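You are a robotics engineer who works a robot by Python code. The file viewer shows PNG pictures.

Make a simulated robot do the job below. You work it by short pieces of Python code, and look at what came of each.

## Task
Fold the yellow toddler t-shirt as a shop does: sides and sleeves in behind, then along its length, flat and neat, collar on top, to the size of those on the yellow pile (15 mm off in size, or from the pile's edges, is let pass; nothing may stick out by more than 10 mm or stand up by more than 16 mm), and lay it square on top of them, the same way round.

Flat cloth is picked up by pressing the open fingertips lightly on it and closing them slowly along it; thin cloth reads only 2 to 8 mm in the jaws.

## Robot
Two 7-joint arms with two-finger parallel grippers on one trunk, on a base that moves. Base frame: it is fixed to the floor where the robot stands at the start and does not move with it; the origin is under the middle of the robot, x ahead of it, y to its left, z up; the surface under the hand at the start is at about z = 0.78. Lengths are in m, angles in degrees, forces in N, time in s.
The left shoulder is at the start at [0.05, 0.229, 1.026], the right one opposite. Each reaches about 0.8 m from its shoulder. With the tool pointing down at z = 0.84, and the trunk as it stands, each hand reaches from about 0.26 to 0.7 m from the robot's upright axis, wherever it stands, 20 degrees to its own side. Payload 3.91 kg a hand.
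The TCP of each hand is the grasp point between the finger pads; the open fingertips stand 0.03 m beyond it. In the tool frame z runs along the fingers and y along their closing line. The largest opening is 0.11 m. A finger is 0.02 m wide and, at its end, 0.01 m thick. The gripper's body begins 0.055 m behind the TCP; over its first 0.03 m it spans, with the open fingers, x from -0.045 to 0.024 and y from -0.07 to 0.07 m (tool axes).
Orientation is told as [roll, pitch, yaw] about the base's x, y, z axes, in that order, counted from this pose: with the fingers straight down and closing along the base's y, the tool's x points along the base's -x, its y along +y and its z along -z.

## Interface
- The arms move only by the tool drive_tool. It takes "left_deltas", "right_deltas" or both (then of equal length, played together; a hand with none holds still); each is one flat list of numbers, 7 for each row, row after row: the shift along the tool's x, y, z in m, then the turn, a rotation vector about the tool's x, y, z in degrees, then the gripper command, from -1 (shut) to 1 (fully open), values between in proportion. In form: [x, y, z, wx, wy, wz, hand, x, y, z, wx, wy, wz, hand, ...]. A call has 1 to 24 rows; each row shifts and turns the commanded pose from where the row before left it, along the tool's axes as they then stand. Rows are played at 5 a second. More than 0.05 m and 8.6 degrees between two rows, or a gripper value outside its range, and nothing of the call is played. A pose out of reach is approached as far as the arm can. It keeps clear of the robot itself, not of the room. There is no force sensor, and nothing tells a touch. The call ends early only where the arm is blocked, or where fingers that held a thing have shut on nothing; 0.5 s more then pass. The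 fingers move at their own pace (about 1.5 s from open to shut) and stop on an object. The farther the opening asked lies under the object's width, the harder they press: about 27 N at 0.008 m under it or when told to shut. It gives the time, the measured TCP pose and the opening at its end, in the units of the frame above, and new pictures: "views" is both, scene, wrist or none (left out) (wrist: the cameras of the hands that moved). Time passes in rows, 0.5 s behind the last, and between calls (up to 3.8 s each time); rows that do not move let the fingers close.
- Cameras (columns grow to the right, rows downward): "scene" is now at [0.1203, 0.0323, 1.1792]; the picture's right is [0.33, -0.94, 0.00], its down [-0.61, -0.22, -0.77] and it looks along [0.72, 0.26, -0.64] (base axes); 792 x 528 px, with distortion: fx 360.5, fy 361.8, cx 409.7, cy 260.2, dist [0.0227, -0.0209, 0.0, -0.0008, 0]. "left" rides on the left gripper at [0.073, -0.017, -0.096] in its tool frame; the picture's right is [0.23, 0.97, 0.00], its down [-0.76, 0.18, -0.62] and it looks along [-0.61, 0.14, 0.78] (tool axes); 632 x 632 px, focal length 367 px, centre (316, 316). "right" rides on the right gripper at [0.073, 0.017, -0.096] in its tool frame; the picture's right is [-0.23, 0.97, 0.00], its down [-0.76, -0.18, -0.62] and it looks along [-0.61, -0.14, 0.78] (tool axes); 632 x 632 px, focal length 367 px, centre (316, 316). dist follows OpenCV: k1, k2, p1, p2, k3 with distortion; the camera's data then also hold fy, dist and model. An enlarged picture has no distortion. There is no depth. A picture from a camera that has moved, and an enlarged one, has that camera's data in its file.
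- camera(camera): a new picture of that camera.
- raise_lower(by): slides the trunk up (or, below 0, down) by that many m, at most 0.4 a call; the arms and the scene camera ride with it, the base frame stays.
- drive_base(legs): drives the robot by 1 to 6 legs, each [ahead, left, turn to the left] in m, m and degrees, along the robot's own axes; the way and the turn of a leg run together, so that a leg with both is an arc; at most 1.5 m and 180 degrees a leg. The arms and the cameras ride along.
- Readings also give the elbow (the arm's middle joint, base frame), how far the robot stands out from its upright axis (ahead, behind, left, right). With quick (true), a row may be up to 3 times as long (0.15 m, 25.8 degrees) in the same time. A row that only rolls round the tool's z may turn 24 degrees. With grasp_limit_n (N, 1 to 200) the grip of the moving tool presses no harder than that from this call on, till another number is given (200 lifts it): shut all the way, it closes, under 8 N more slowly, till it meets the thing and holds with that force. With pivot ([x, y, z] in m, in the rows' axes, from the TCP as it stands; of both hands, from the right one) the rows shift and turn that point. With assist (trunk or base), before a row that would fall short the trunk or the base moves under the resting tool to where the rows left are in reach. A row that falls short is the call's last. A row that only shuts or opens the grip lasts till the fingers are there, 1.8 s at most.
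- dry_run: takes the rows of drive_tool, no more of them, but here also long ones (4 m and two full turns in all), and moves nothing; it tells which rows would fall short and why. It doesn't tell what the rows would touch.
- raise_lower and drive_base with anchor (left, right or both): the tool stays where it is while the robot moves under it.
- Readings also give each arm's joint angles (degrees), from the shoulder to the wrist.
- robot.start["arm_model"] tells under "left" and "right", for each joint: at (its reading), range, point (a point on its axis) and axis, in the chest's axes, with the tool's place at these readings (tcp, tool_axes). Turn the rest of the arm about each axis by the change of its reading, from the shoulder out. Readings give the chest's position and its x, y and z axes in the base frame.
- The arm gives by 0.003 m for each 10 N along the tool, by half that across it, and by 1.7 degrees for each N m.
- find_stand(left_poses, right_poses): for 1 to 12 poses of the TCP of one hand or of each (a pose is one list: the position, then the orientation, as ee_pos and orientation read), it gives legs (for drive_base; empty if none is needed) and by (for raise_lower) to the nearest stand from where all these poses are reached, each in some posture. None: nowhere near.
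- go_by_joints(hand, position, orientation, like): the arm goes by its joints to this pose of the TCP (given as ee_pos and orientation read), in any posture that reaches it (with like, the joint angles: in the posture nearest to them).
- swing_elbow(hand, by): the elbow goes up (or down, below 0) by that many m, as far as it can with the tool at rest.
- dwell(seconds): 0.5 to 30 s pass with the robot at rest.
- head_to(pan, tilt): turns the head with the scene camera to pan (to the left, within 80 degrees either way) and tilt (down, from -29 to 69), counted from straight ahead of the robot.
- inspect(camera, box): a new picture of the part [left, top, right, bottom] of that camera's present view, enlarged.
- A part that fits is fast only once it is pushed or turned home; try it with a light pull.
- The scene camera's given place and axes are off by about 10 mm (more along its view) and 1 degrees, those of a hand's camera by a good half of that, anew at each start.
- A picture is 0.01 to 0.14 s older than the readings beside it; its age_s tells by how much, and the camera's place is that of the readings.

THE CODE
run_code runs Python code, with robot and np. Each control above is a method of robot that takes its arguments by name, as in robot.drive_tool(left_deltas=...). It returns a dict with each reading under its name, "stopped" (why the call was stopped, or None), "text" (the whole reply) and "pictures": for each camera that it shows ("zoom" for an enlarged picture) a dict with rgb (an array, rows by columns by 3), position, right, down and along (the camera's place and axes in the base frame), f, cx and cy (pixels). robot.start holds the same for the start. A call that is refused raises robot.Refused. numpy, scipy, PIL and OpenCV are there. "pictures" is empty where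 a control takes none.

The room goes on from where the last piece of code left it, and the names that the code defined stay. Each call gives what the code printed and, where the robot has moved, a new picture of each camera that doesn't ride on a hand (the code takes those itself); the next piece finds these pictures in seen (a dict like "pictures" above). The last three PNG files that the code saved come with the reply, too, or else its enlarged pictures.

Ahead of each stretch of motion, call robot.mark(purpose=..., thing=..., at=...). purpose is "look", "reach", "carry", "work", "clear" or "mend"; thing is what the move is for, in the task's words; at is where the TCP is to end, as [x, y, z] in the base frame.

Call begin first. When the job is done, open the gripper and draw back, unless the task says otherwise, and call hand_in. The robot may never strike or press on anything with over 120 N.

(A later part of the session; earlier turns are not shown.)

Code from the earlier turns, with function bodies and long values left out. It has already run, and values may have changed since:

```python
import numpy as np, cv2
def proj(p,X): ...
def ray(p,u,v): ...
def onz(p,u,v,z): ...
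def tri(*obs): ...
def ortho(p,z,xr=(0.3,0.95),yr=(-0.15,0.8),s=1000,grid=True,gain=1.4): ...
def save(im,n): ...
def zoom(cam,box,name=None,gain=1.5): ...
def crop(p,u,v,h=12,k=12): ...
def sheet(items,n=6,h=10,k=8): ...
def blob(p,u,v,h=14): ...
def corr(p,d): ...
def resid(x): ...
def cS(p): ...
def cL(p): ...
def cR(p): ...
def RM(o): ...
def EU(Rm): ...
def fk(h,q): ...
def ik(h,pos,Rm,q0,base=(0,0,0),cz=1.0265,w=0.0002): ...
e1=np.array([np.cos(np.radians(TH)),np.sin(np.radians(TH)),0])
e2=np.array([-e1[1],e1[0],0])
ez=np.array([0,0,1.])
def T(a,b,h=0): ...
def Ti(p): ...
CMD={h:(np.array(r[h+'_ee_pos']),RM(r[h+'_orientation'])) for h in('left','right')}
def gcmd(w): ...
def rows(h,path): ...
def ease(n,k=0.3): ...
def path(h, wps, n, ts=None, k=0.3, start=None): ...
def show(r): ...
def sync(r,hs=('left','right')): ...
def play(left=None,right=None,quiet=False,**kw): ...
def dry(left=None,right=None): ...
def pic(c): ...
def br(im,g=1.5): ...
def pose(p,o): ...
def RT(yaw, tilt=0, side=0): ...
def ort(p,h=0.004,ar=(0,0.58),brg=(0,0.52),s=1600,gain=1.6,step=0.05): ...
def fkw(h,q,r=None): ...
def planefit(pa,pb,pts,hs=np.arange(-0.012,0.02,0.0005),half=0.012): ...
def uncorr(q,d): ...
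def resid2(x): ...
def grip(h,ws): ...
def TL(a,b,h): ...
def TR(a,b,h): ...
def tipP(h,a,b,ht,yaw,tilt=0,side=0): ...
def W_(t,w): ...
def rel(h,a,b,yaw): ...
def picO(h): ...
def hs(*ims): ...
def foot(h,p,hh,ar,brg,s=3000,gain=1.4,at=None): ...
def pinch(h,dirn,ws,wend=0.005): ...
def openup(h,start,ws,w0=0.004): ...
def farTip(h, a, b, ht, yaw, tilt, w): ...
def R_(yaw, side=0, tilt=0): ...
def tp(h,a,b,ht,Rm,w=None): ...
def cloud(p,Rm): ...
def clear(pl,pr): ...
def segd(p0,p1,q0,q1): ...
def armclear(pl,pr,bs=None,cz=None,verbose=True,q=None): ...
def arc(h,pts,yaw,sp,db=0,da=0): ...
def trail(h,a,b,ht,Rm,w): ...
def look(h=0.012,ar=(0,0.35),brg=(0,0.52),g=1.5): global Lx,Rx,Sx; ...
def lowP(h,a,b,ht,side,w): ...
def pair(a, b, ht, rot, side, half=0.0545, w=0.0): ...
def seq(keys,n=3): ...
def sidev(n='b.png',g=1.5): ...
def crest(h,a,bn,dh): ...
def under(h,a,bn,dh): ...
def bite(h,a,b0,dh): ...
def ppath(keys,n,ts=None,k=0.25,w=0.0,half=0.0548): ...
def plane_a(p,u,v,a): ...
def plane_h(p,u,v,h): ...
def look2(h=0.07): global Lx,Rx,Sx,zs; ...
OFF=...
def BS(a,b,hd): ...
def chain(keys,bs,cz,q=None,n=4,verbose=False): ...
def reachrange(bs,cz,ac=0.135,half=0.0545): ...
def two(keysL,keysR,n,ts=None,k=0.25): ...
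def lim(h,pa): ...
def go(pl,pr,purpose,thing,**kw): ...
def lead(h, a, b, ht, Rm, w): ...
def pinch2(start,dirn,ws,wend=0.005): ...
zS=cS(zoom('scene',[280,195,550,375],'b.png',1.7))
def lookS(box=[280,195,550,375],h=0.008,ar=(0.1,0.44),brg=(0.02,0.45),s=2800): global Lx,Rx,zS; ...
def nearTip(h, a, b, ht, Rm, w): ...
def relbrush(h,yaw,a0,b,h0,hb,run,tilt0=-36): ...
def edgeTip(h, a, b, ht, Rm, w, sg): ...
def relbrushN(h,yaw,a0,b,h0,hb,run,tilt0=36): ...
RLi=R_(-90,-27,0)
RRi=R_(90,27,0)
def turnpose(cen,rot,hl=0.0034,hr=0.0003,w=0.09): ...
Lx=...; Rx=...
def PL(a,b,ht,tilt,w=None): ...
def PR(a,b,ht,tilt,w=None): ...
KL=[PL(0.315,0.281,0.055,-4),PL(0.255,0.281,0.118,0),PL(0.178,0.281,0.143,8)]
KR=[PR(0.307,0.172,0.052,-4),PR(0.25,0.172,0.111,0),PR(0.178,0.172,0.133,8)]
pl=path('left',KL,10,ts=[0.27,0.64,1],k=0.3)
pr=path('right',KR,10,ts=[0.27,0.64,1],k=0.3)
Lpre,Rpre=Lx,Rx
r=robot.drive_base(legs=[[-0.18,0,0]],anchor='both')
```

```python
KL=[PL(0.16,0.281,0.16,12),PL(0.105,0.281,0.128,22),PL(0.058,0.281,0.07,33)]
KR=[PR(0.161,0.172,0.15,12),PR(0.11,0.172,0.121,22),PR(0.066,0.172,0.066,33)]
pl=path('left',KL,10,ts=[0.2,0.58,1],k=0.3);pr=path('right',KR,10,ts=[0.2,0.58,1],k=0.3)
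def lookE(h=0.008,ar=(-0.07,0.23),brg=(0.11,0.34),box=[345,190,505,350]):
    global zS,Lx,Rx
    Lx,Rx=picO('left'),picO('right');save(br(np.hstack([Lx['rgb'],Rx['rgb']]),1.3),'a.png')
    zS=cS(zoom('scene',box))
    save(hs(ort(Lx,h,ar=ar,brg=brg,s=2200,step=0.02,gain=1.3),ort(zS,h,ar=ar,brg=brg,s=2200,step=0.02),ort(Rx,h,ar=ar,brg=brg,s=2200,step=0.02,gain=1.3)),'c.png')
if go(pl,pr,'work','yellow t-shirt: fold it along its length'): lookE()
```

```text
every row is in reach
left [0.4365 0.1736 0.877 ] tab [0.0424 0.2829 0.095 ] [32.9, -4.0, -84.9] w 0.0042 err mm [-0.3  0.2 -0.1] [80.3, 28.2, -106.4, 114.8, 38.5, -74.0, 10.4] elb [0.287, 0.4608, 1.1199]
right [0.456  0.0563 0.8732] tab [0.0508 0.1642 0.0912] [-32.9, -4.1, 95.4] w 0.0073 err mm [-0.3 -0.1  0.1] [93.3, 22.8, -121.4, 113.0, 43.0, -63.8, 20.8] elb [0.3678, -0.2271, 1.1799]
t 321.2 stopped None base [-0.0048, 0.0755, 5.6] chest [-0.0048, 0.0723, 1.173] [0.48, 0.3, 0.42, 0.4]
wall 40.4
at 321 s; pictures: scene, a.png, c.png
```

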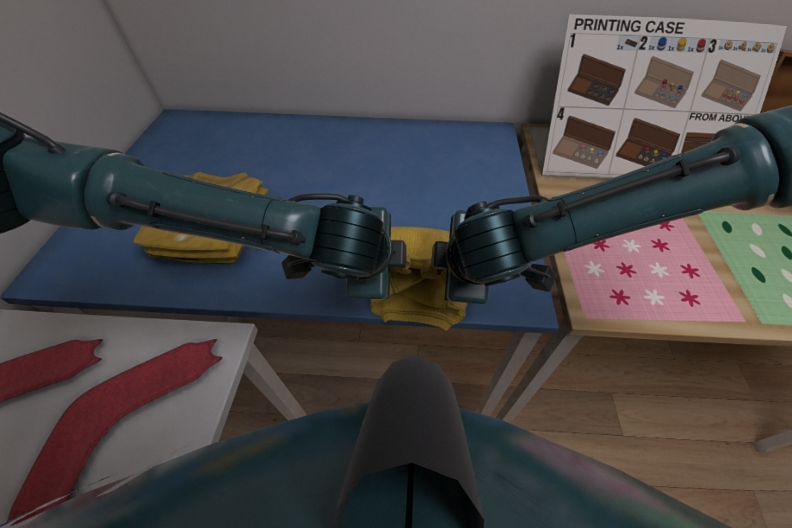

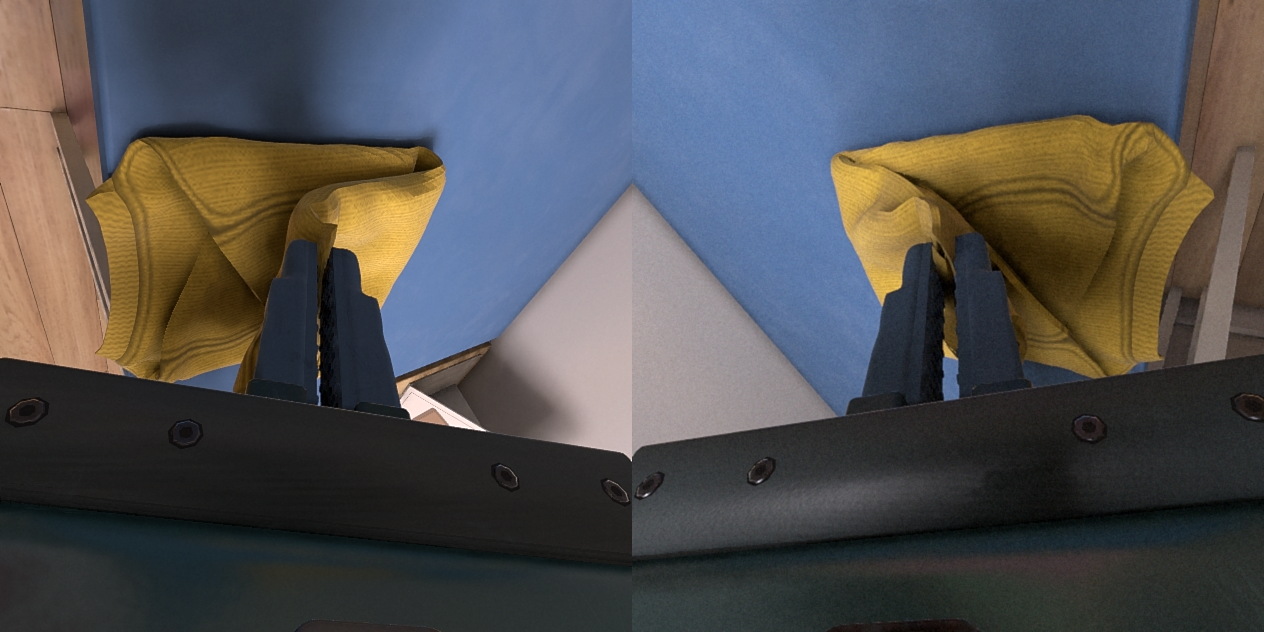

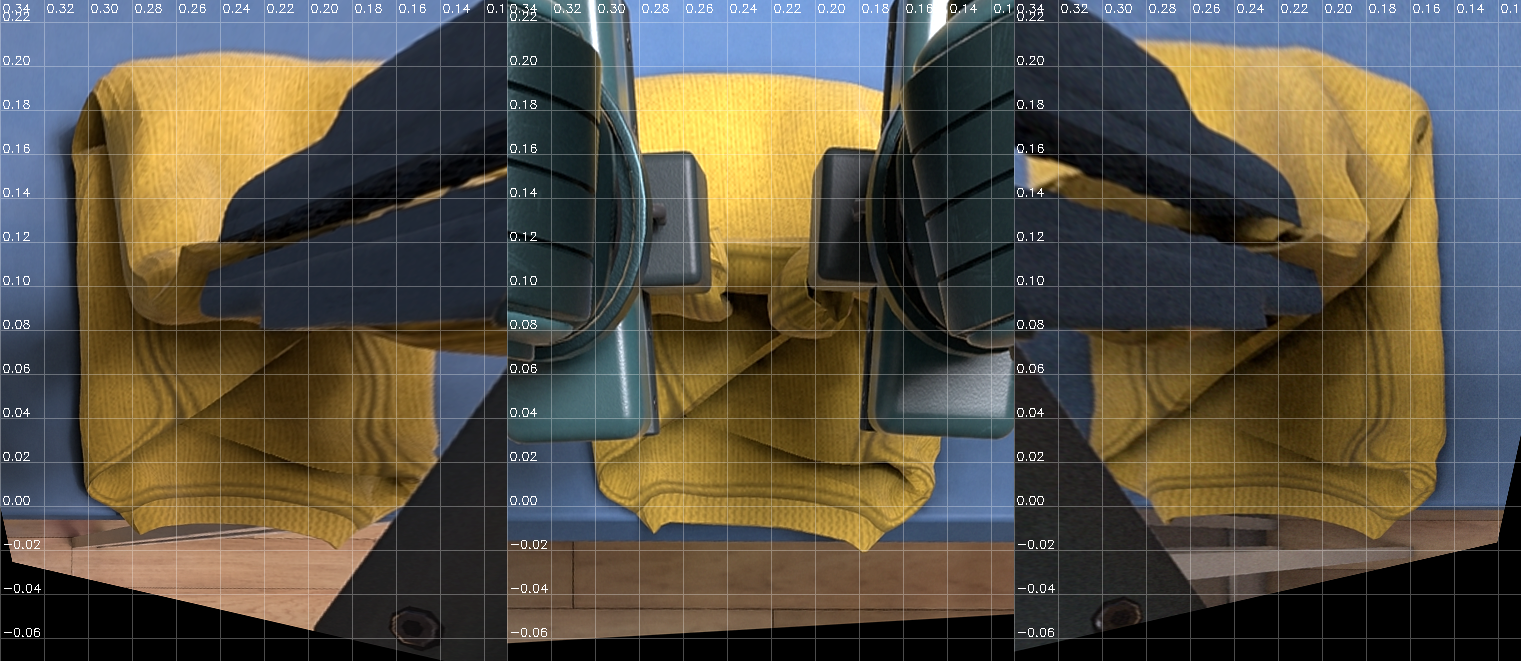

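```python
pl=path('left',[PL(0.034,0.281,0.026,42)],5,k=0.4);pr=path('right',[PR(0.042,0.172,0.025,42)],5,k=0.4)
if go(pl,pr,'work','yellow t-shirt: fold it along its length'): lookE()
```

```text
every row is in reach
left [0.4093 0.1705 0.8299] tab [0.015  0.2823 0.0479] [42.0, -4.1, -84.8] w 0.0042 err mm [ 0.1 -0.1 -0.3] [71.7, 26.2, -112.8, 116.4, 17.0, -78.8, 21.5] elb [0.28, 0.451, 1.0761]
right [0.4288 0.0536 0.8293] tab [0.0234 0.1641 0.0473] [-41.7, -4.2, 95.6] w 0.007 err mm [ 0.1 -0.4  0.1] [84.2, 20.4, -125.8, 115.2, 22.5, -72.7, 33.4] elb [0.3681, -0.215, 1.1309]
t 322.6 stopped None base [-0.0048, 0.0755, 5.6] chest [-0.0048, 0.0724, 1.173] [0.46, 0.3, 0.42, 0.38]
wall 24.0
at 323 s; pictures: scene, a.png, c.png
```

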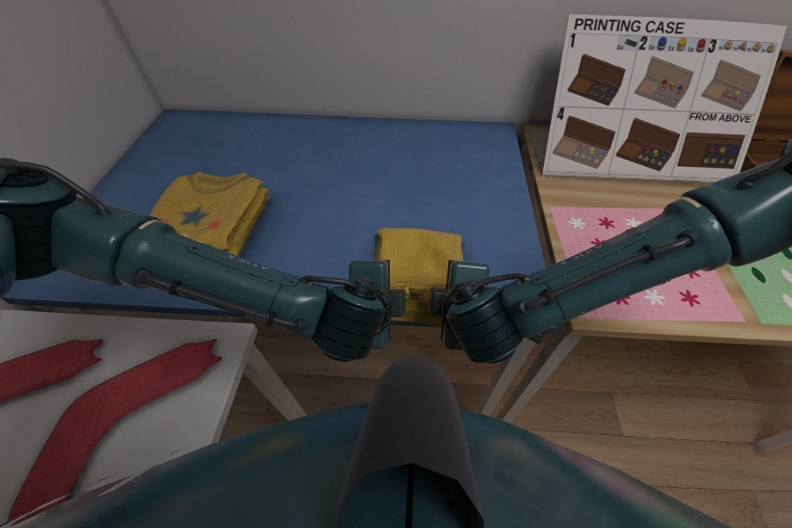

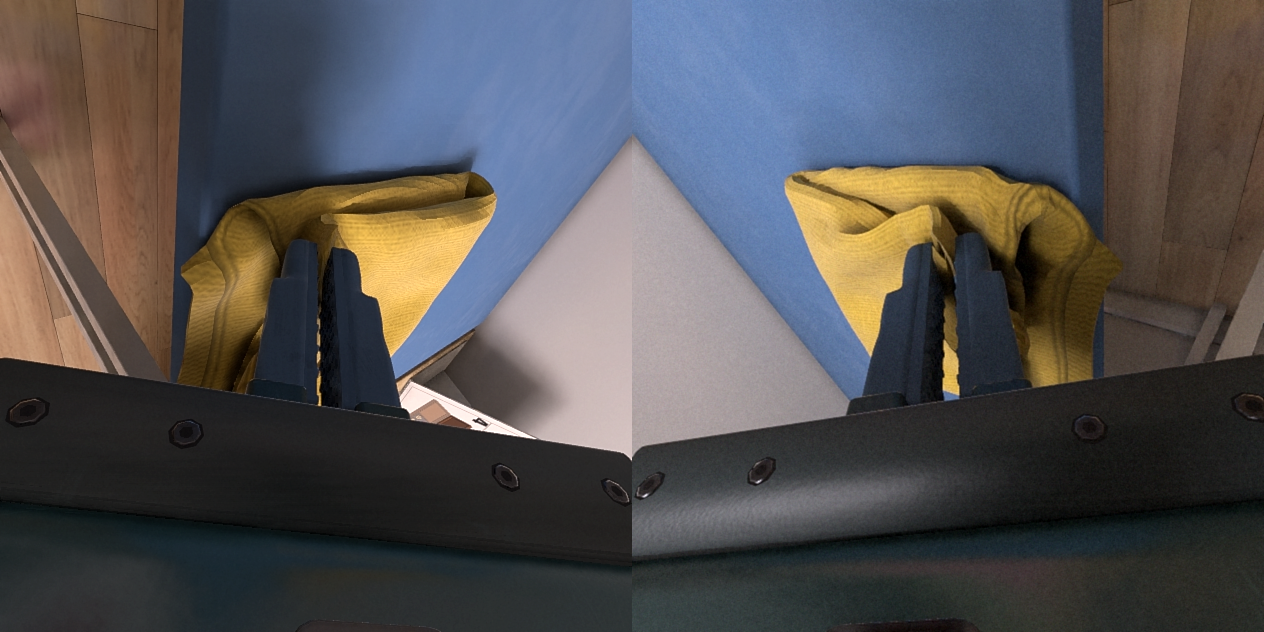

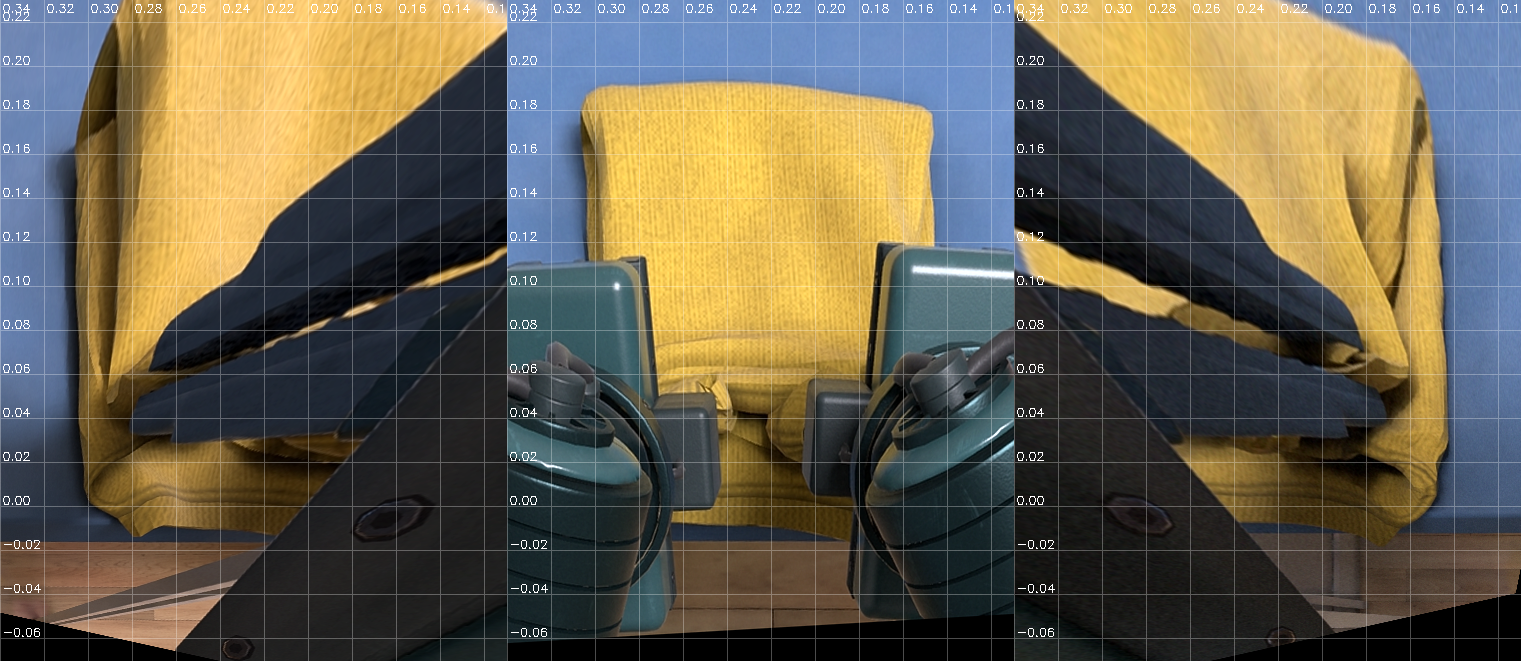

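```python
def relN(h,yaw,side,a0,b,h0,hb,run,tilt0=42):
    out=openup(h,(CMD[h][0],CMD[h][1],0),[0.012,0.020],w0=0.005)
    K=[(0.014,h0+0.012,7,0.030),(0.017,h0+0.010,15,0.040),(0.018,h0+0.006,23,0.048),(0.018,(h0+hb)/2+0.003,31,0.054),(0.012,hb+0.002,39,0.056),(0.002,hb,46,0.056),(-0.5*run,hb,50,0.056),(-run,hb+0.002,50,0.056)]
    return out+[edgeTip(h,a0+da,b,ht,R_(yaw,side,tilt0-t),w,1) for da,ht,t,w in K]
pl=relN('left',-90,-4,0.034,0.281,0.026,0.017,0.022);pr=relN('right',90,4,0.042,0.172,0.025,0.015,0.024)
pl+=path('left',[tp('left',-0.005,0.283,0.052,R_(-90,-8,-6),0.035),tp('left',0.085,0.27,0.07,R_(-90,-19,-2),0.01),tp('left',0.164,0.252,0.05,RLi,0.004)],11,ts=[0.17,0.6,1],k=0.25,start=pl[-1])
pr+=path('right',[tp('right',0.0,0.170,0.05,R_(90,8,-6),0.035),tp('right',0.085,0.184,0.07,R_(90,19,-2),0.01),tp('right',0.16,0.204,0.05,RRi,0.004)],11,ts=[0.17,0.6,1],k=0.25,start=pr[-1])
print(clear(pl,pr))
if go(pl,pr,'work','yellow t-shirt: let go of the hem, go to the fold'): lookE()
```

```text
[0.023 0.024 0.024 0.025 0.027 0.029 0.031 0.032 0.031 0.031 0.033 0.04  0.047 0.051 0.053 0.054 0.054 0.052 0.049 0.046 0.045]
every row is in reach
left [0.5601 0.1677 0.8584] tab [0.1649 0.2654 0.0764] [0.0, -27.1, -84.7] w 0.0046 err mm [-0.1 -0.2 -0.3] [72.8, 18.4, -86.3, 59.1, 99.4, -63.4, -56.0] elb [0.3018, 0.4109, 1.0831]
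right [0.5643 0.0865 0.8589] tab [0.1614 0.1841 0.0769] [-0.2, -27.0, 95.6] w 0.0042 err mm [ 0.  -0.3  0.2] [79.8, 18.6, -100.3, 60.7, 111.3, -56.4, -56.8] elb [0.3681, -0.202, 1.1139]
t 330.0 stopped None base [-0.0048, 0.0755, 5.6] chest [-0.0048, 0.0725, 1.1707] [0.63, 0.3, 0.37, 0.37]
wall 39.1
at 330 s; pictures: scene, a.png, c.png
```

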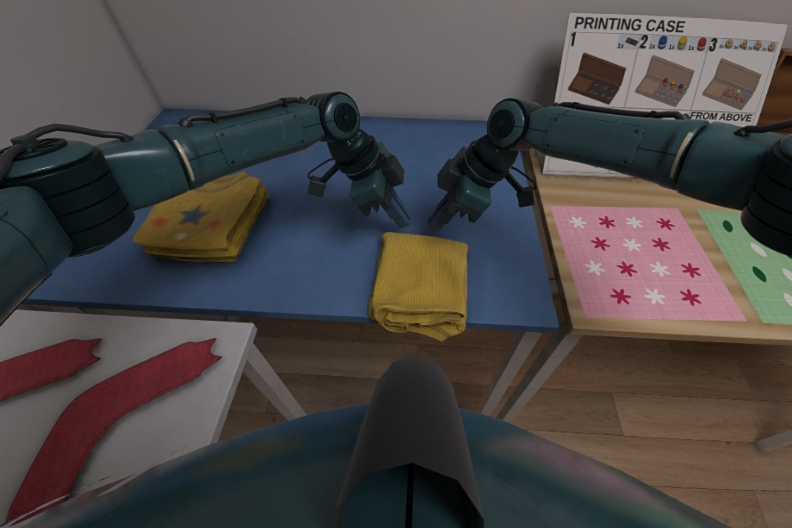

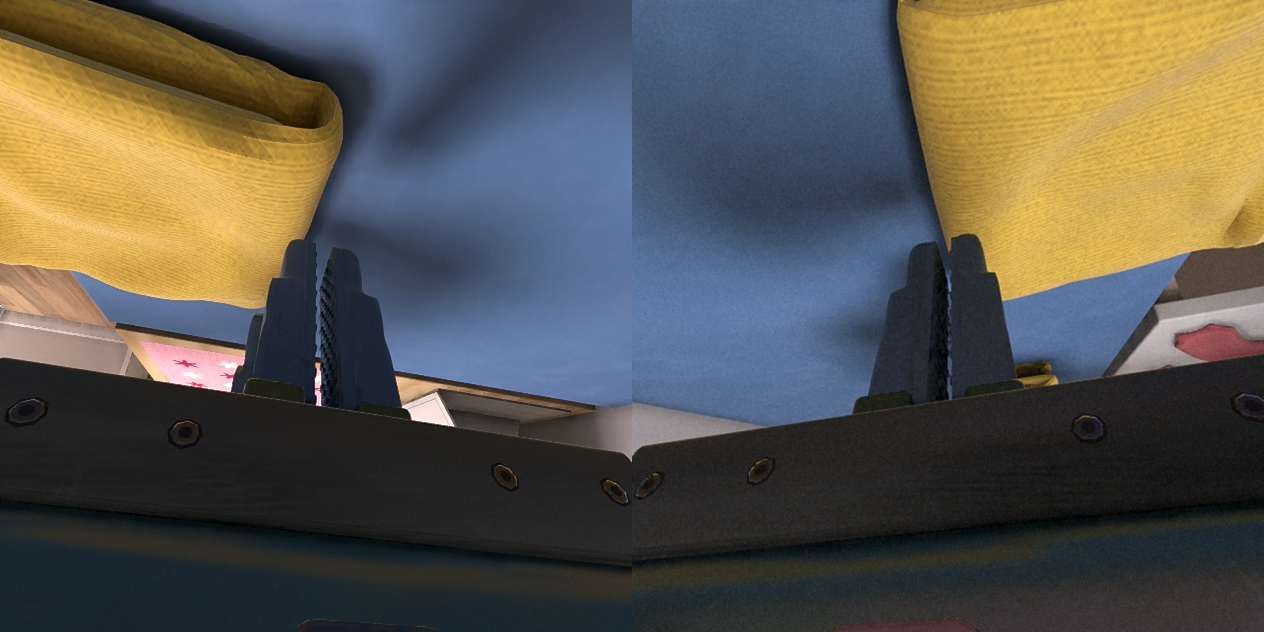

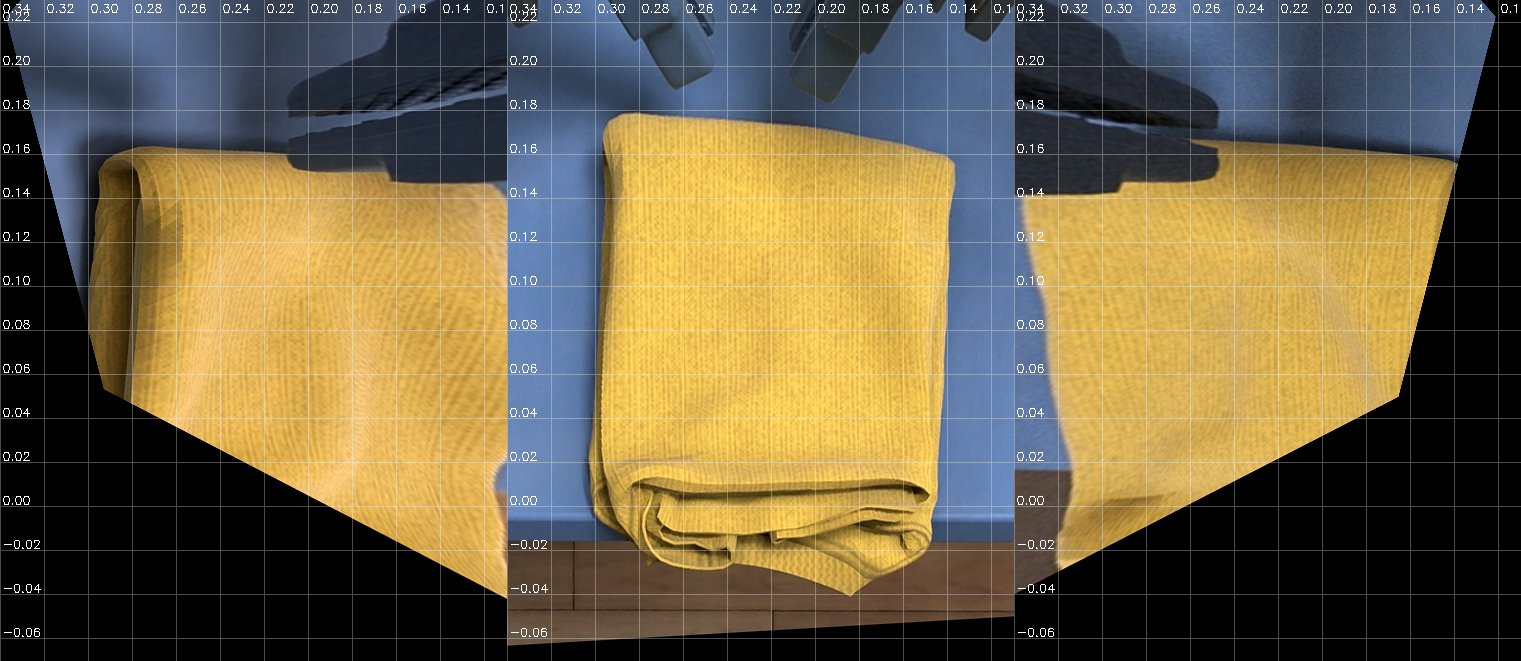

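```python
z1=zoom('scene',[355,270,480,353],'a.png',1.8)
z1=cS(z1);save(ort(z1,0.012,ar=(-0.06,0.06),brg=(0.13,0.33),s=5000,step=0.01),'b.png')
```

```text
at 330 s; pictures: a.png, b.png
```

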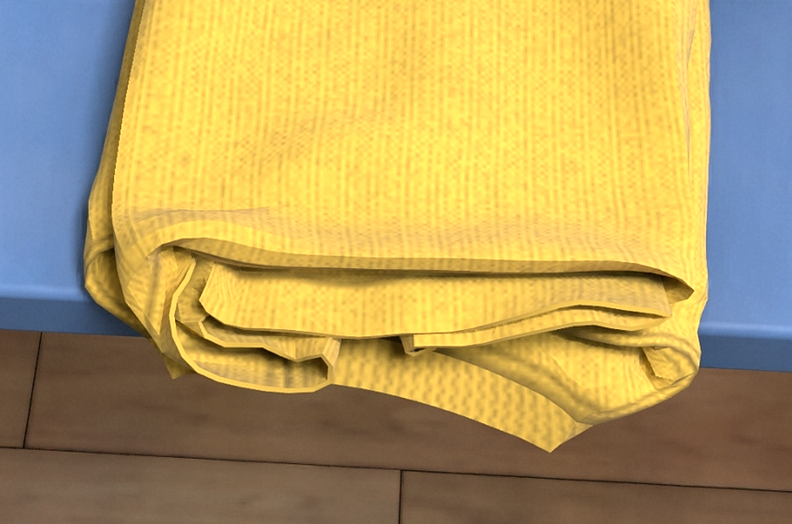

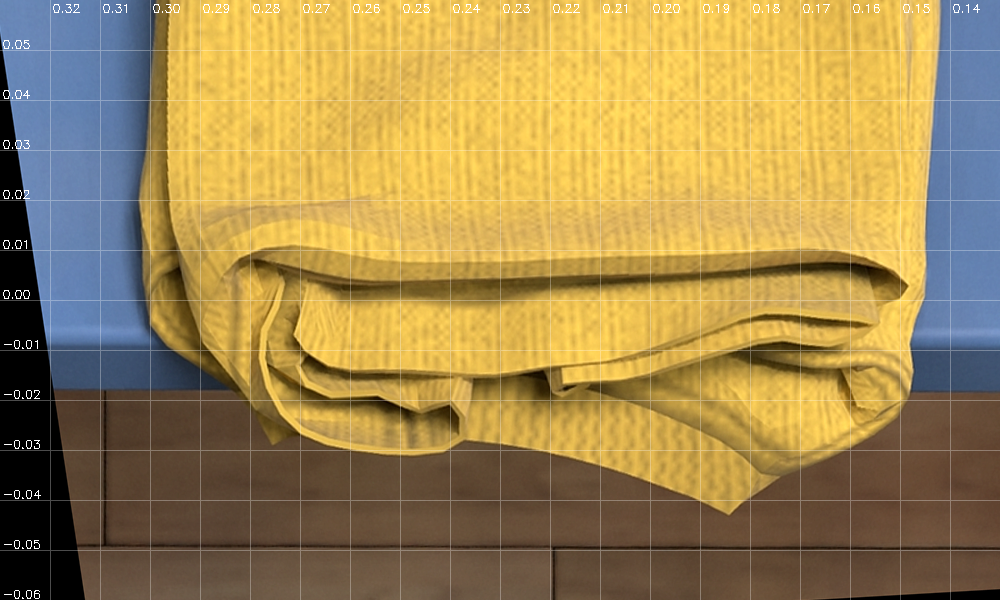

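```python
pl=path('left',[tp('left',0.151,0.247,0.035,RLi,0.004),tp('left',0.150,0.243,0.0142,RLi,0.004)],6,ts=[0.45,1],k=0.3)
pr=path('right',[tp('right',0.147,0.201,0.035,RRi,0.004),tp('right',0.146,0.200,0.0122,RRi,0.004)],6,ts=[0.45,1],k=0.3)
pl+=path('left',[tp('left',0.153,0.282,0.0125,R_(-90,-15,0),0.004)],6,k=0.3,start=pl[-1])
pr+=path('right',[tp('right',0.143,0.156,0.0105,R_(90,15,0),0.004)],6,k=0.3,start=pr[-1])
pl+=[tp('left',0.153,0.283,0.0088,R_(-90,-10,0),0.004)]*2;pr+=[tp('right',0.143,0.155,0.0068,R_(90,10,0),0.004)]*2
print(clear(pl,pr))
if go(pl,pr,'work','yellow t-shirt: crease the length fold'): lookE()
```

```text
[0.045 0.044 0.043 0.041 0.04  0.04  0.043 0.051 0.062 0.072 0.081 0.084 0.07  0.07 ]
every row is in reach
left [0.547  0.189  0.8215] tab [0.1539 0.2878 0.0395] [0.2, -10.2, -84.7] w 0.0046 err mm [-0.1 -0.3  1.2] [74.6, 14.6, -95.4, 58.1, 89.6, -67.2, -47.3] elb [0.3099, 0.392, 1.0921]
right [0.5514 0.0441 0.8197] tab [0.1446 0.1431 0.0377] [-0.3, -9.8, 95.4] w 0.0038 err mm [ 0.2 -0.7  1.4] [82.7, 16.7, -111.6, 63.3, 102.0, -58.5, -46.4] elb [0.371, -0.1929, 1.1289]
t 333.1 stopped None base [-0.0048, 0.0755, 5.6] chest [-0.0053, 0.0724, 1.1747] [0.62, 0.3, 0.35, 0.37]
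wall 46.0
at 333 s; pictures: scene, a.png, c.png
```

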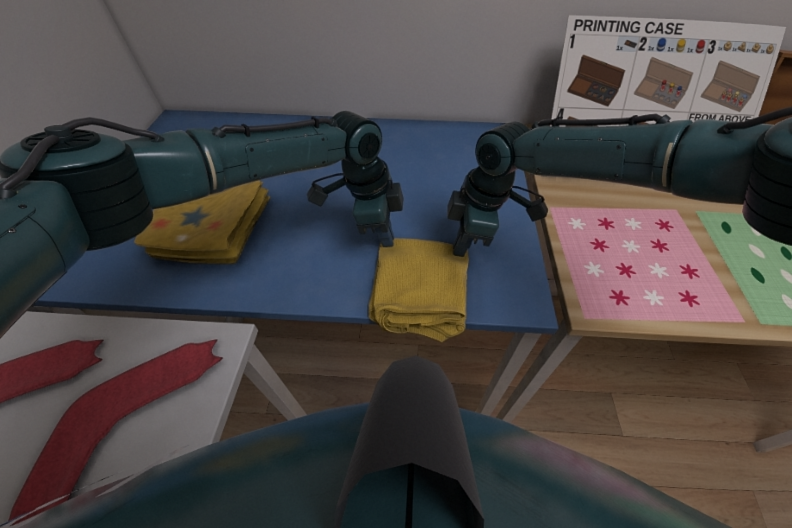

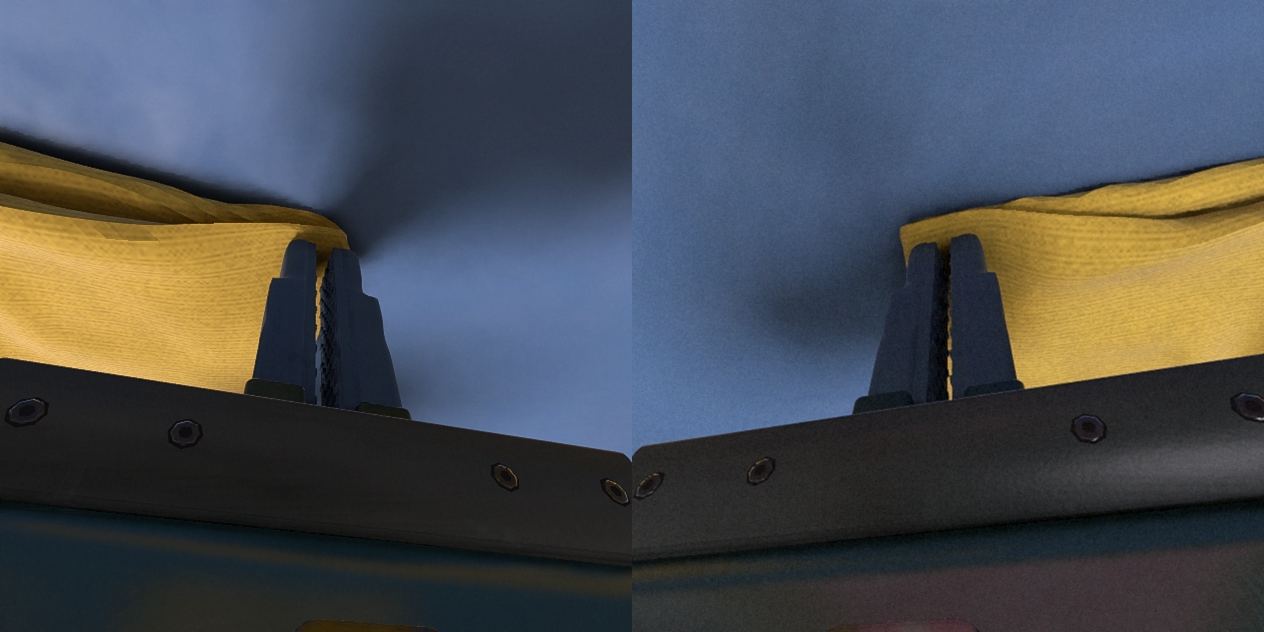

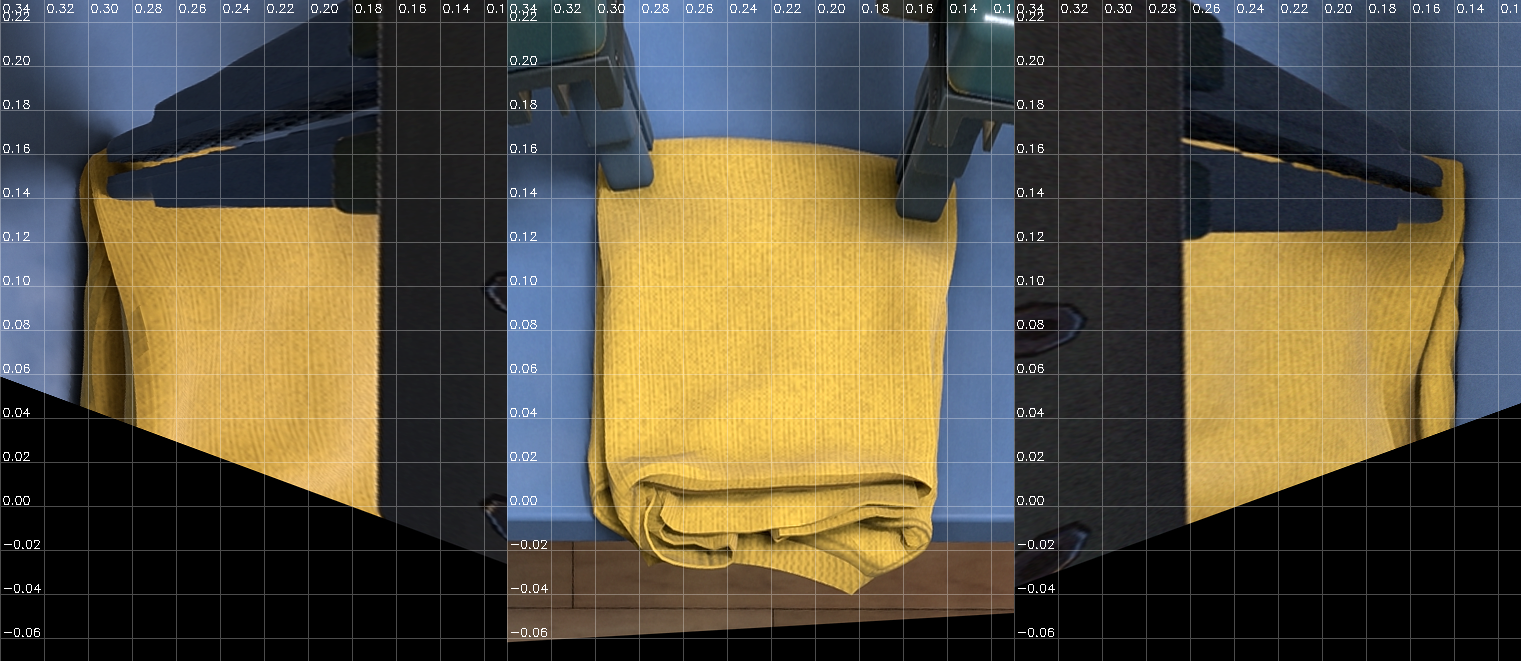

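```python
pl=path('left',[tp('left',0.15,0.284,0.035,R_(-90,-8,0),0.02),PL(0.11,0.285,0.046,0,0.05),PL(0.075,0.285,0.032,0,0.06),PL(0.074,0.285,0.0074,0,0.06)],11,ts=[0.2,0.48,0.76,1],k=0.22)
pr=path('right',[tp('right',0.14,0.156,0.033,R_(90,8,0),0.02),PR(0.10,0.159,0.044,0,0.05),PR(0.067,0.160,0.03,0,0.06),PR(0.066,0.160,0.0056,0,0.06)],11,ts=[0.2,0.48,0.76,1],k=0.22)
pl+=[pl[-1]];pr+=[pr[-1]]
pl+=path('left',[tp('left',0.0435,0.287,0.0074,R_(-87,-4,0),0.06)],6,k=0.35,start=pl[-1])
pr+=path('right',[tp('right',0.0425,0.162,0.0056,R_(93,4,0),0.06)],6,k=0.35,start=pr[-1])
if go(pl,pr,'work','yellow t-shirt: press the sides, slide the open end over the table edge'): lookE(ar=(-0.1,0.2),box=[345,200,505,370])
```

```text
every row is in reach
left [0.4392 0.1798 0.8207] tab [0.0457 0.2888 0.0387] [0.1, -4.2, -82.0] w 0.0598 err mm [ 1.2 -0.1  1.4] [77.4, 24.1, -103.1, 90.2, 79.2, -68.1, -18.5] elb [0.2951, 0.4399, 1.1059]
right [0.4518 0.0453 0.8189] tab [0.0456 0.1537 0.0369] [-0.5, -4.2, 98.4] w 0.0602 err mm [ 1.6 -0.1  1.4] [88.8, 20.8, -119.4, 90.6, 89.8, -56.2, -23.1] elb [0.3699, -0.2159, 1.1581]
t 336.9 stopped None base [-0.0048, 0.0755, 5.6] chest [-0.0051, 0.0723, 1.1739] [0.51, 0.3, 0.4, 0.39]
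wall 59.1
at 338 s; pictures: scene, a.png, c.png
```

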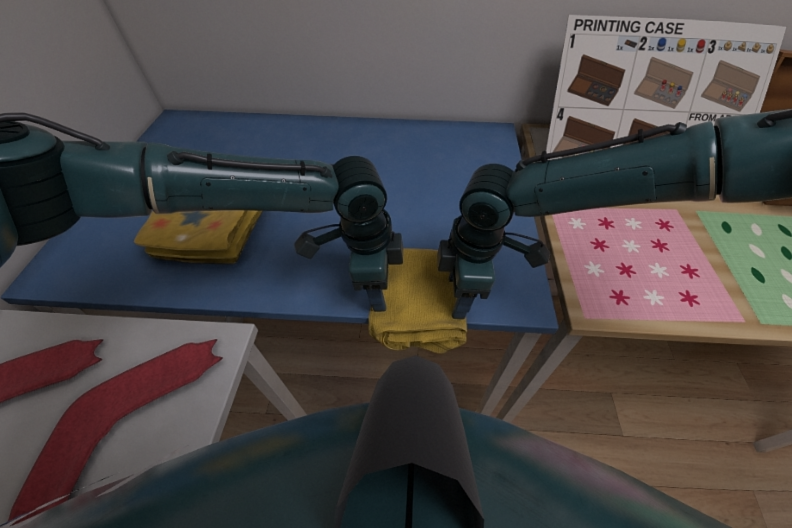

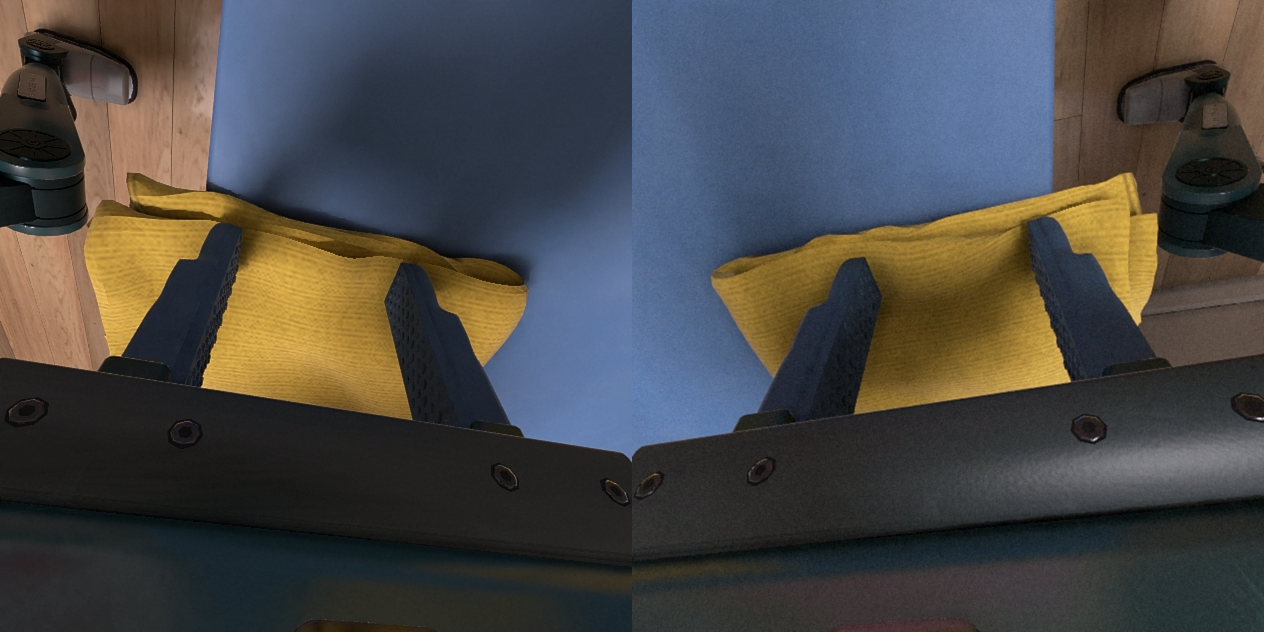

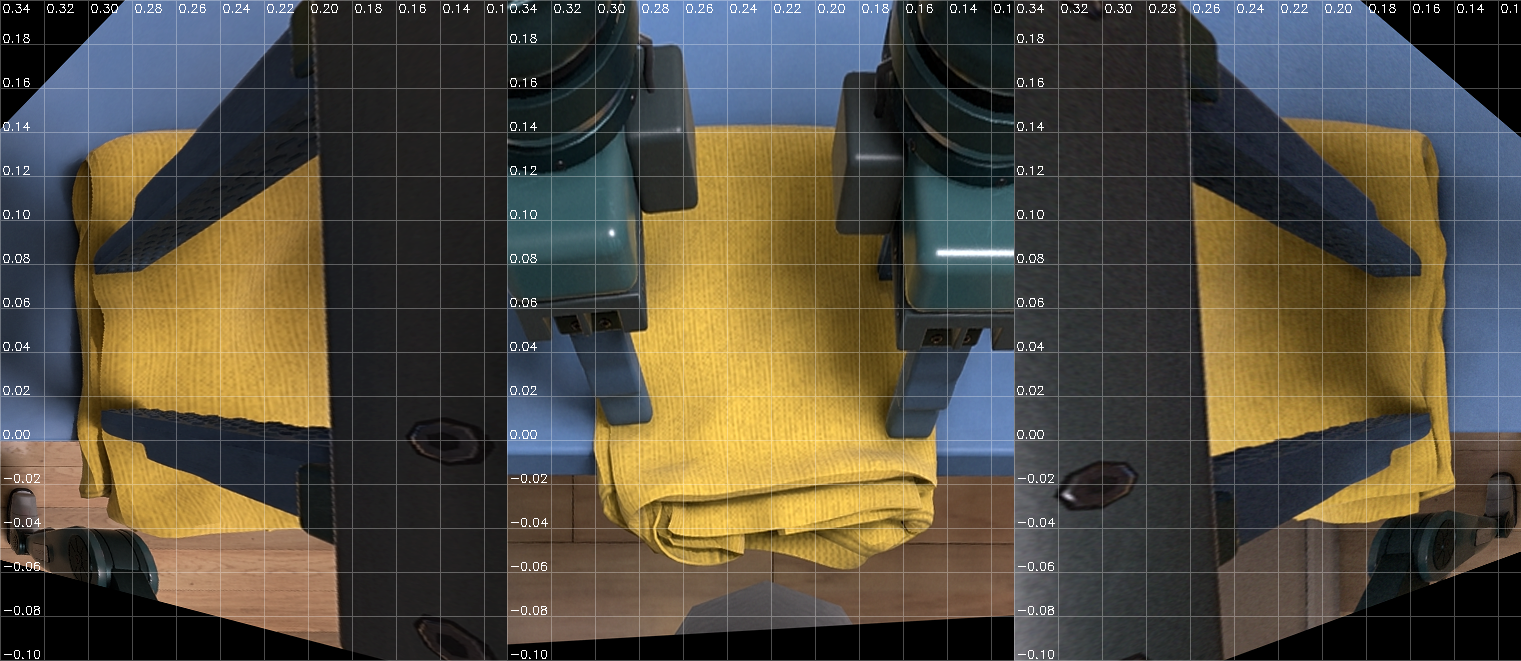

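```python
def ER(h,t): return RT(-90,t,-4) if h=='left' else RT(90,t,4)
def upTip(h,a,b,ht,t,w):
    # pad tip of the far/upper finger at (a,b,ht)
    Rm=ER(h,t);u=np.cos(np.radians(t))*e1+np.sin(np.radians(t))*ez;far=Rm[:,1]*np.sign(Rm[:,1]@u)
    return (T(a,b,ht)-OFF[h]-Rm[:,2]*0.03-far*w/2,Rm,w)
bL,bR=0.2815,0.1695
def Kx(h,b): return [upTip(h,0.072,b,0.04,2,0.068),upTip(h,0.0,b,0.075,28,0.095),upTip(h,-0.045,b,0.052,60,0.10)]
pl=path('left',Kx('left',bL),14,ts=[0.17,0.55,1],k=0.22);pr=path('right',Kx('right',bR),14,ts=[0.17,0.55,1],k=0.22)
print(clear(pl,pr))
if go(pl,pr,'reach','yellow t-shirt: open end at the table edge'):
    Lx,Rx=picO('left'),picO('right');save(br(np.hstack([Lx['rgb'],Rx['rgb']]),1.3),'a.png');zS=cS(zoom('scene',[345,230,505,370],'b.png',1.7))
```

```text
[0.046 0.041 0.036 0.033 0.032 0.033 0.034 0.034 0.034 0.034 0.034 0.034 0.034 0.034]
every row is in reach
left [0.2992 0.161  0.8057] tab [-0.0955  0.2832  0.0237] [59.9, -2.1, -87.9] w 0.0987 err mm [-0.5 -0.3  0. ] [58.8, 17.6, -130.2, 122.2, -15.1, -105.6, 34.2] elb [0.2649, 0.4079, 1.0083]
right [0.3116 0.0394 0.806 ] tab [-0.0946  0.161   0.024 ] [-60.2, -1.9, 99.0] w 0.0983 err mm [-0.1 -0.4  0.3] [68.2, 9.1, -140.3, 122.6, -5.1, -107.9, 47.6] elb [0.3489, -0.1601, 1.0451]
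t 344.8 stopped None base [-0.0048, 0.0755, 5.6] chest [-0.0048, 0.0724, 1.1741] [0.4, 0.3, 0.38, 0.33]
wall 27.2
at 345 s; pictures: scene, a.png, b.png
```

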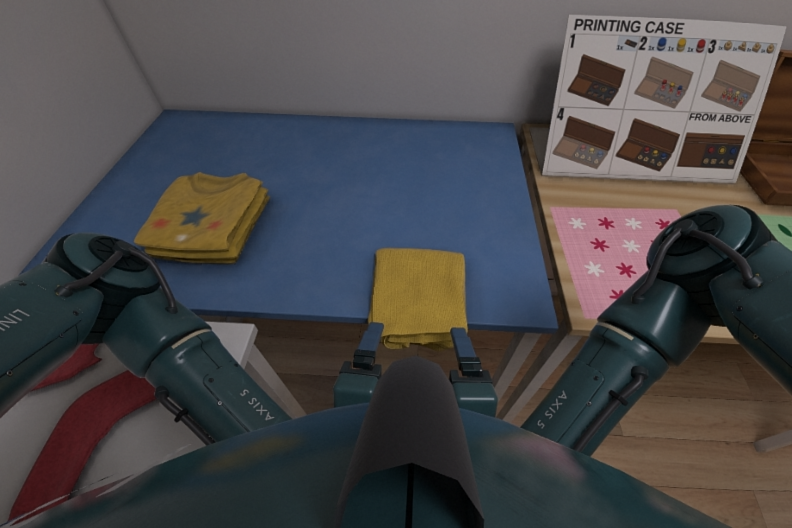

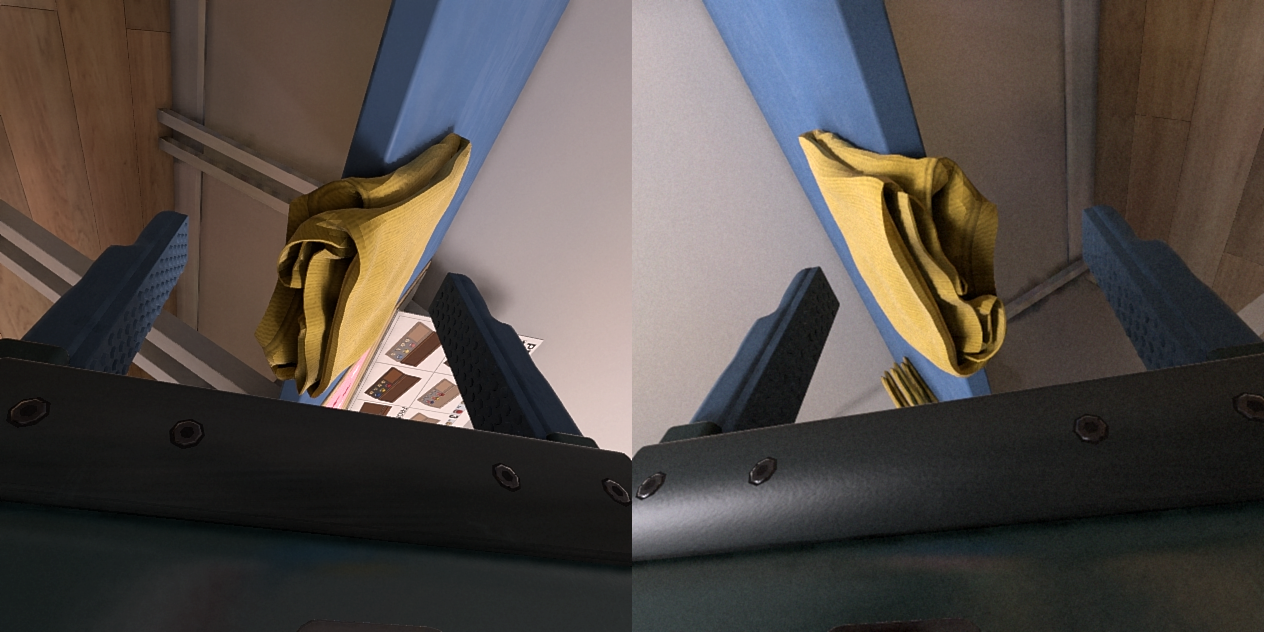

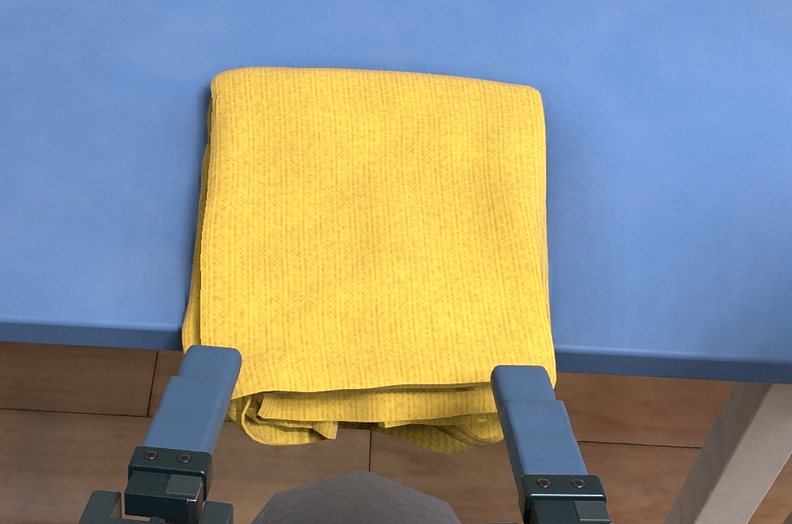

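```python
X,e=tri((Lx,256,335),(Rx,366,205));print('right tip',Ti(X),e)
X,e=tri((Lx,291,203),(Rx,361,291));print('left tip?',Ti(X),e)
def overlay(p,lines,g=1.3):
    im=br(p['rgb'],g).copy()
    for pts,col in lines:
        uv=proj(p,np.array([T(*q) for q in pts]));cv2.polylines(im,[np.round(uv).astype(np.int32).reshape(-1,1,2)],False,col,1)
    return im
zl=zoom('left',[200,80,520,400]);zr=zoom('right',[112,80,432,400])
zl=cL(zl);zl['position']=zl['position']+OFF['left'];zr=cR(zr);zr['position']=zr['position']+OFF['right']
ln=[([(0,b,0) for b in np.linspace(0.08,0.36,15)],(255,0,0)),([(0,b,-0.02) for b in np.linspace(0.08,0.36,15)],(0,255,0))]
def jaw(b): return [([(0.0065,b,0.013),(0.0015,b,0.0047),(-0.0435,b,-0.074)],(255,0,255))]
save(hs(overlay(zl,ln+jaw(bL+0.01)),overlay(zr,ln+jaw(bR-0.01))),'a.png')
```

```text
right tip [-0.0345  0.1794 -0.0369] [0.0016 0.0016]
left tip? [-0.0012  0.2619 -0.0463] [0.0011 0.0011]
at 345 s; pictures: a.png
```

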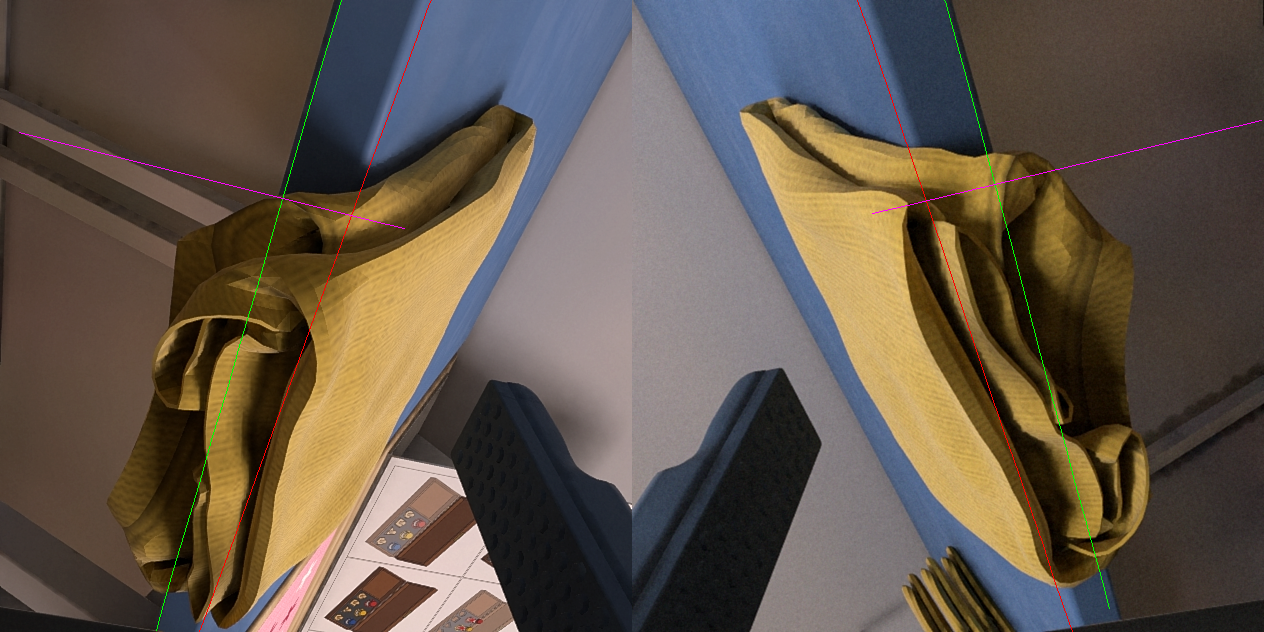

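```python
d_=ray(Lx,291,203);p_=Lx['position'];print('left tip',Ti(p_+d_*(0.273-Ti(p_)[1])/(d_@e2)))
def loTip(h,a,b,ht,t,w):
    Rm=ER(h,t);u=np.cos(np.radians(t))*e1+np.sin(np.radians(t))*ez;far=Rm[:,1]*np.sign(Rm[:,1]@u)
    return (T(a,b,ht)-OFF[h]-Rm[:,2]*0.03+far*w/2,Rm,w)
def approach(h,b,da):
    out=path(h,[loTip(h,-0.06,b,-0.06,64,0.108),loTip(h,-0.02,b,-0.068,68,0.108),loTip(h,0.013+da,b,-0.066,70,0.108)],9,k=0.3)
    return out
pl=approach('left',bL,0.004);pr=approach('right',bR,0)
if go(pl,pr,'reach','yellow t-shirt: open end at the table edge'):
    Lx,Rx=picO('left'),picO('right');save(br(np.hstack([Lx['rgb'],Rx['rgb']]),1.6),'a.png')
```

```text
left tip [-0.0219  0.273  -0.0361]
every row is in reach
left [0.403  0.1714 0.7769] tab [ 0.0088  0.2838 -0.0051] [70.2, -1.3, -88.6] w 0.1057 err mm [ 0.5  0.4 -0.1] [55.2, 21.4, -121.6, 102.8, -26.1, -88.6, 31.0] elb [0.249, 0.4249, 0.9968]
right [0.4107 0.049  0.7765] tab [ 0.005   0.1612 -0.0055] [-70.2, -1.2, 99.0] w 0.1081 err mm [ 0.2 -0.2 -0.5] [57.0, 20.4, -124.5, 103.4, -24.5, -90.5, 33.4] elb [0.3168, -0.2201, 1.0029]
t 347.0 stopped None base [-0.0048, 0.0755, 5.6] chest [-0.0047, 0.0724, 1.1737] [0.47, 0.3, 0.39, 0.38]
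wall 3.8
at 347 s; pictures: scene, a.png
```

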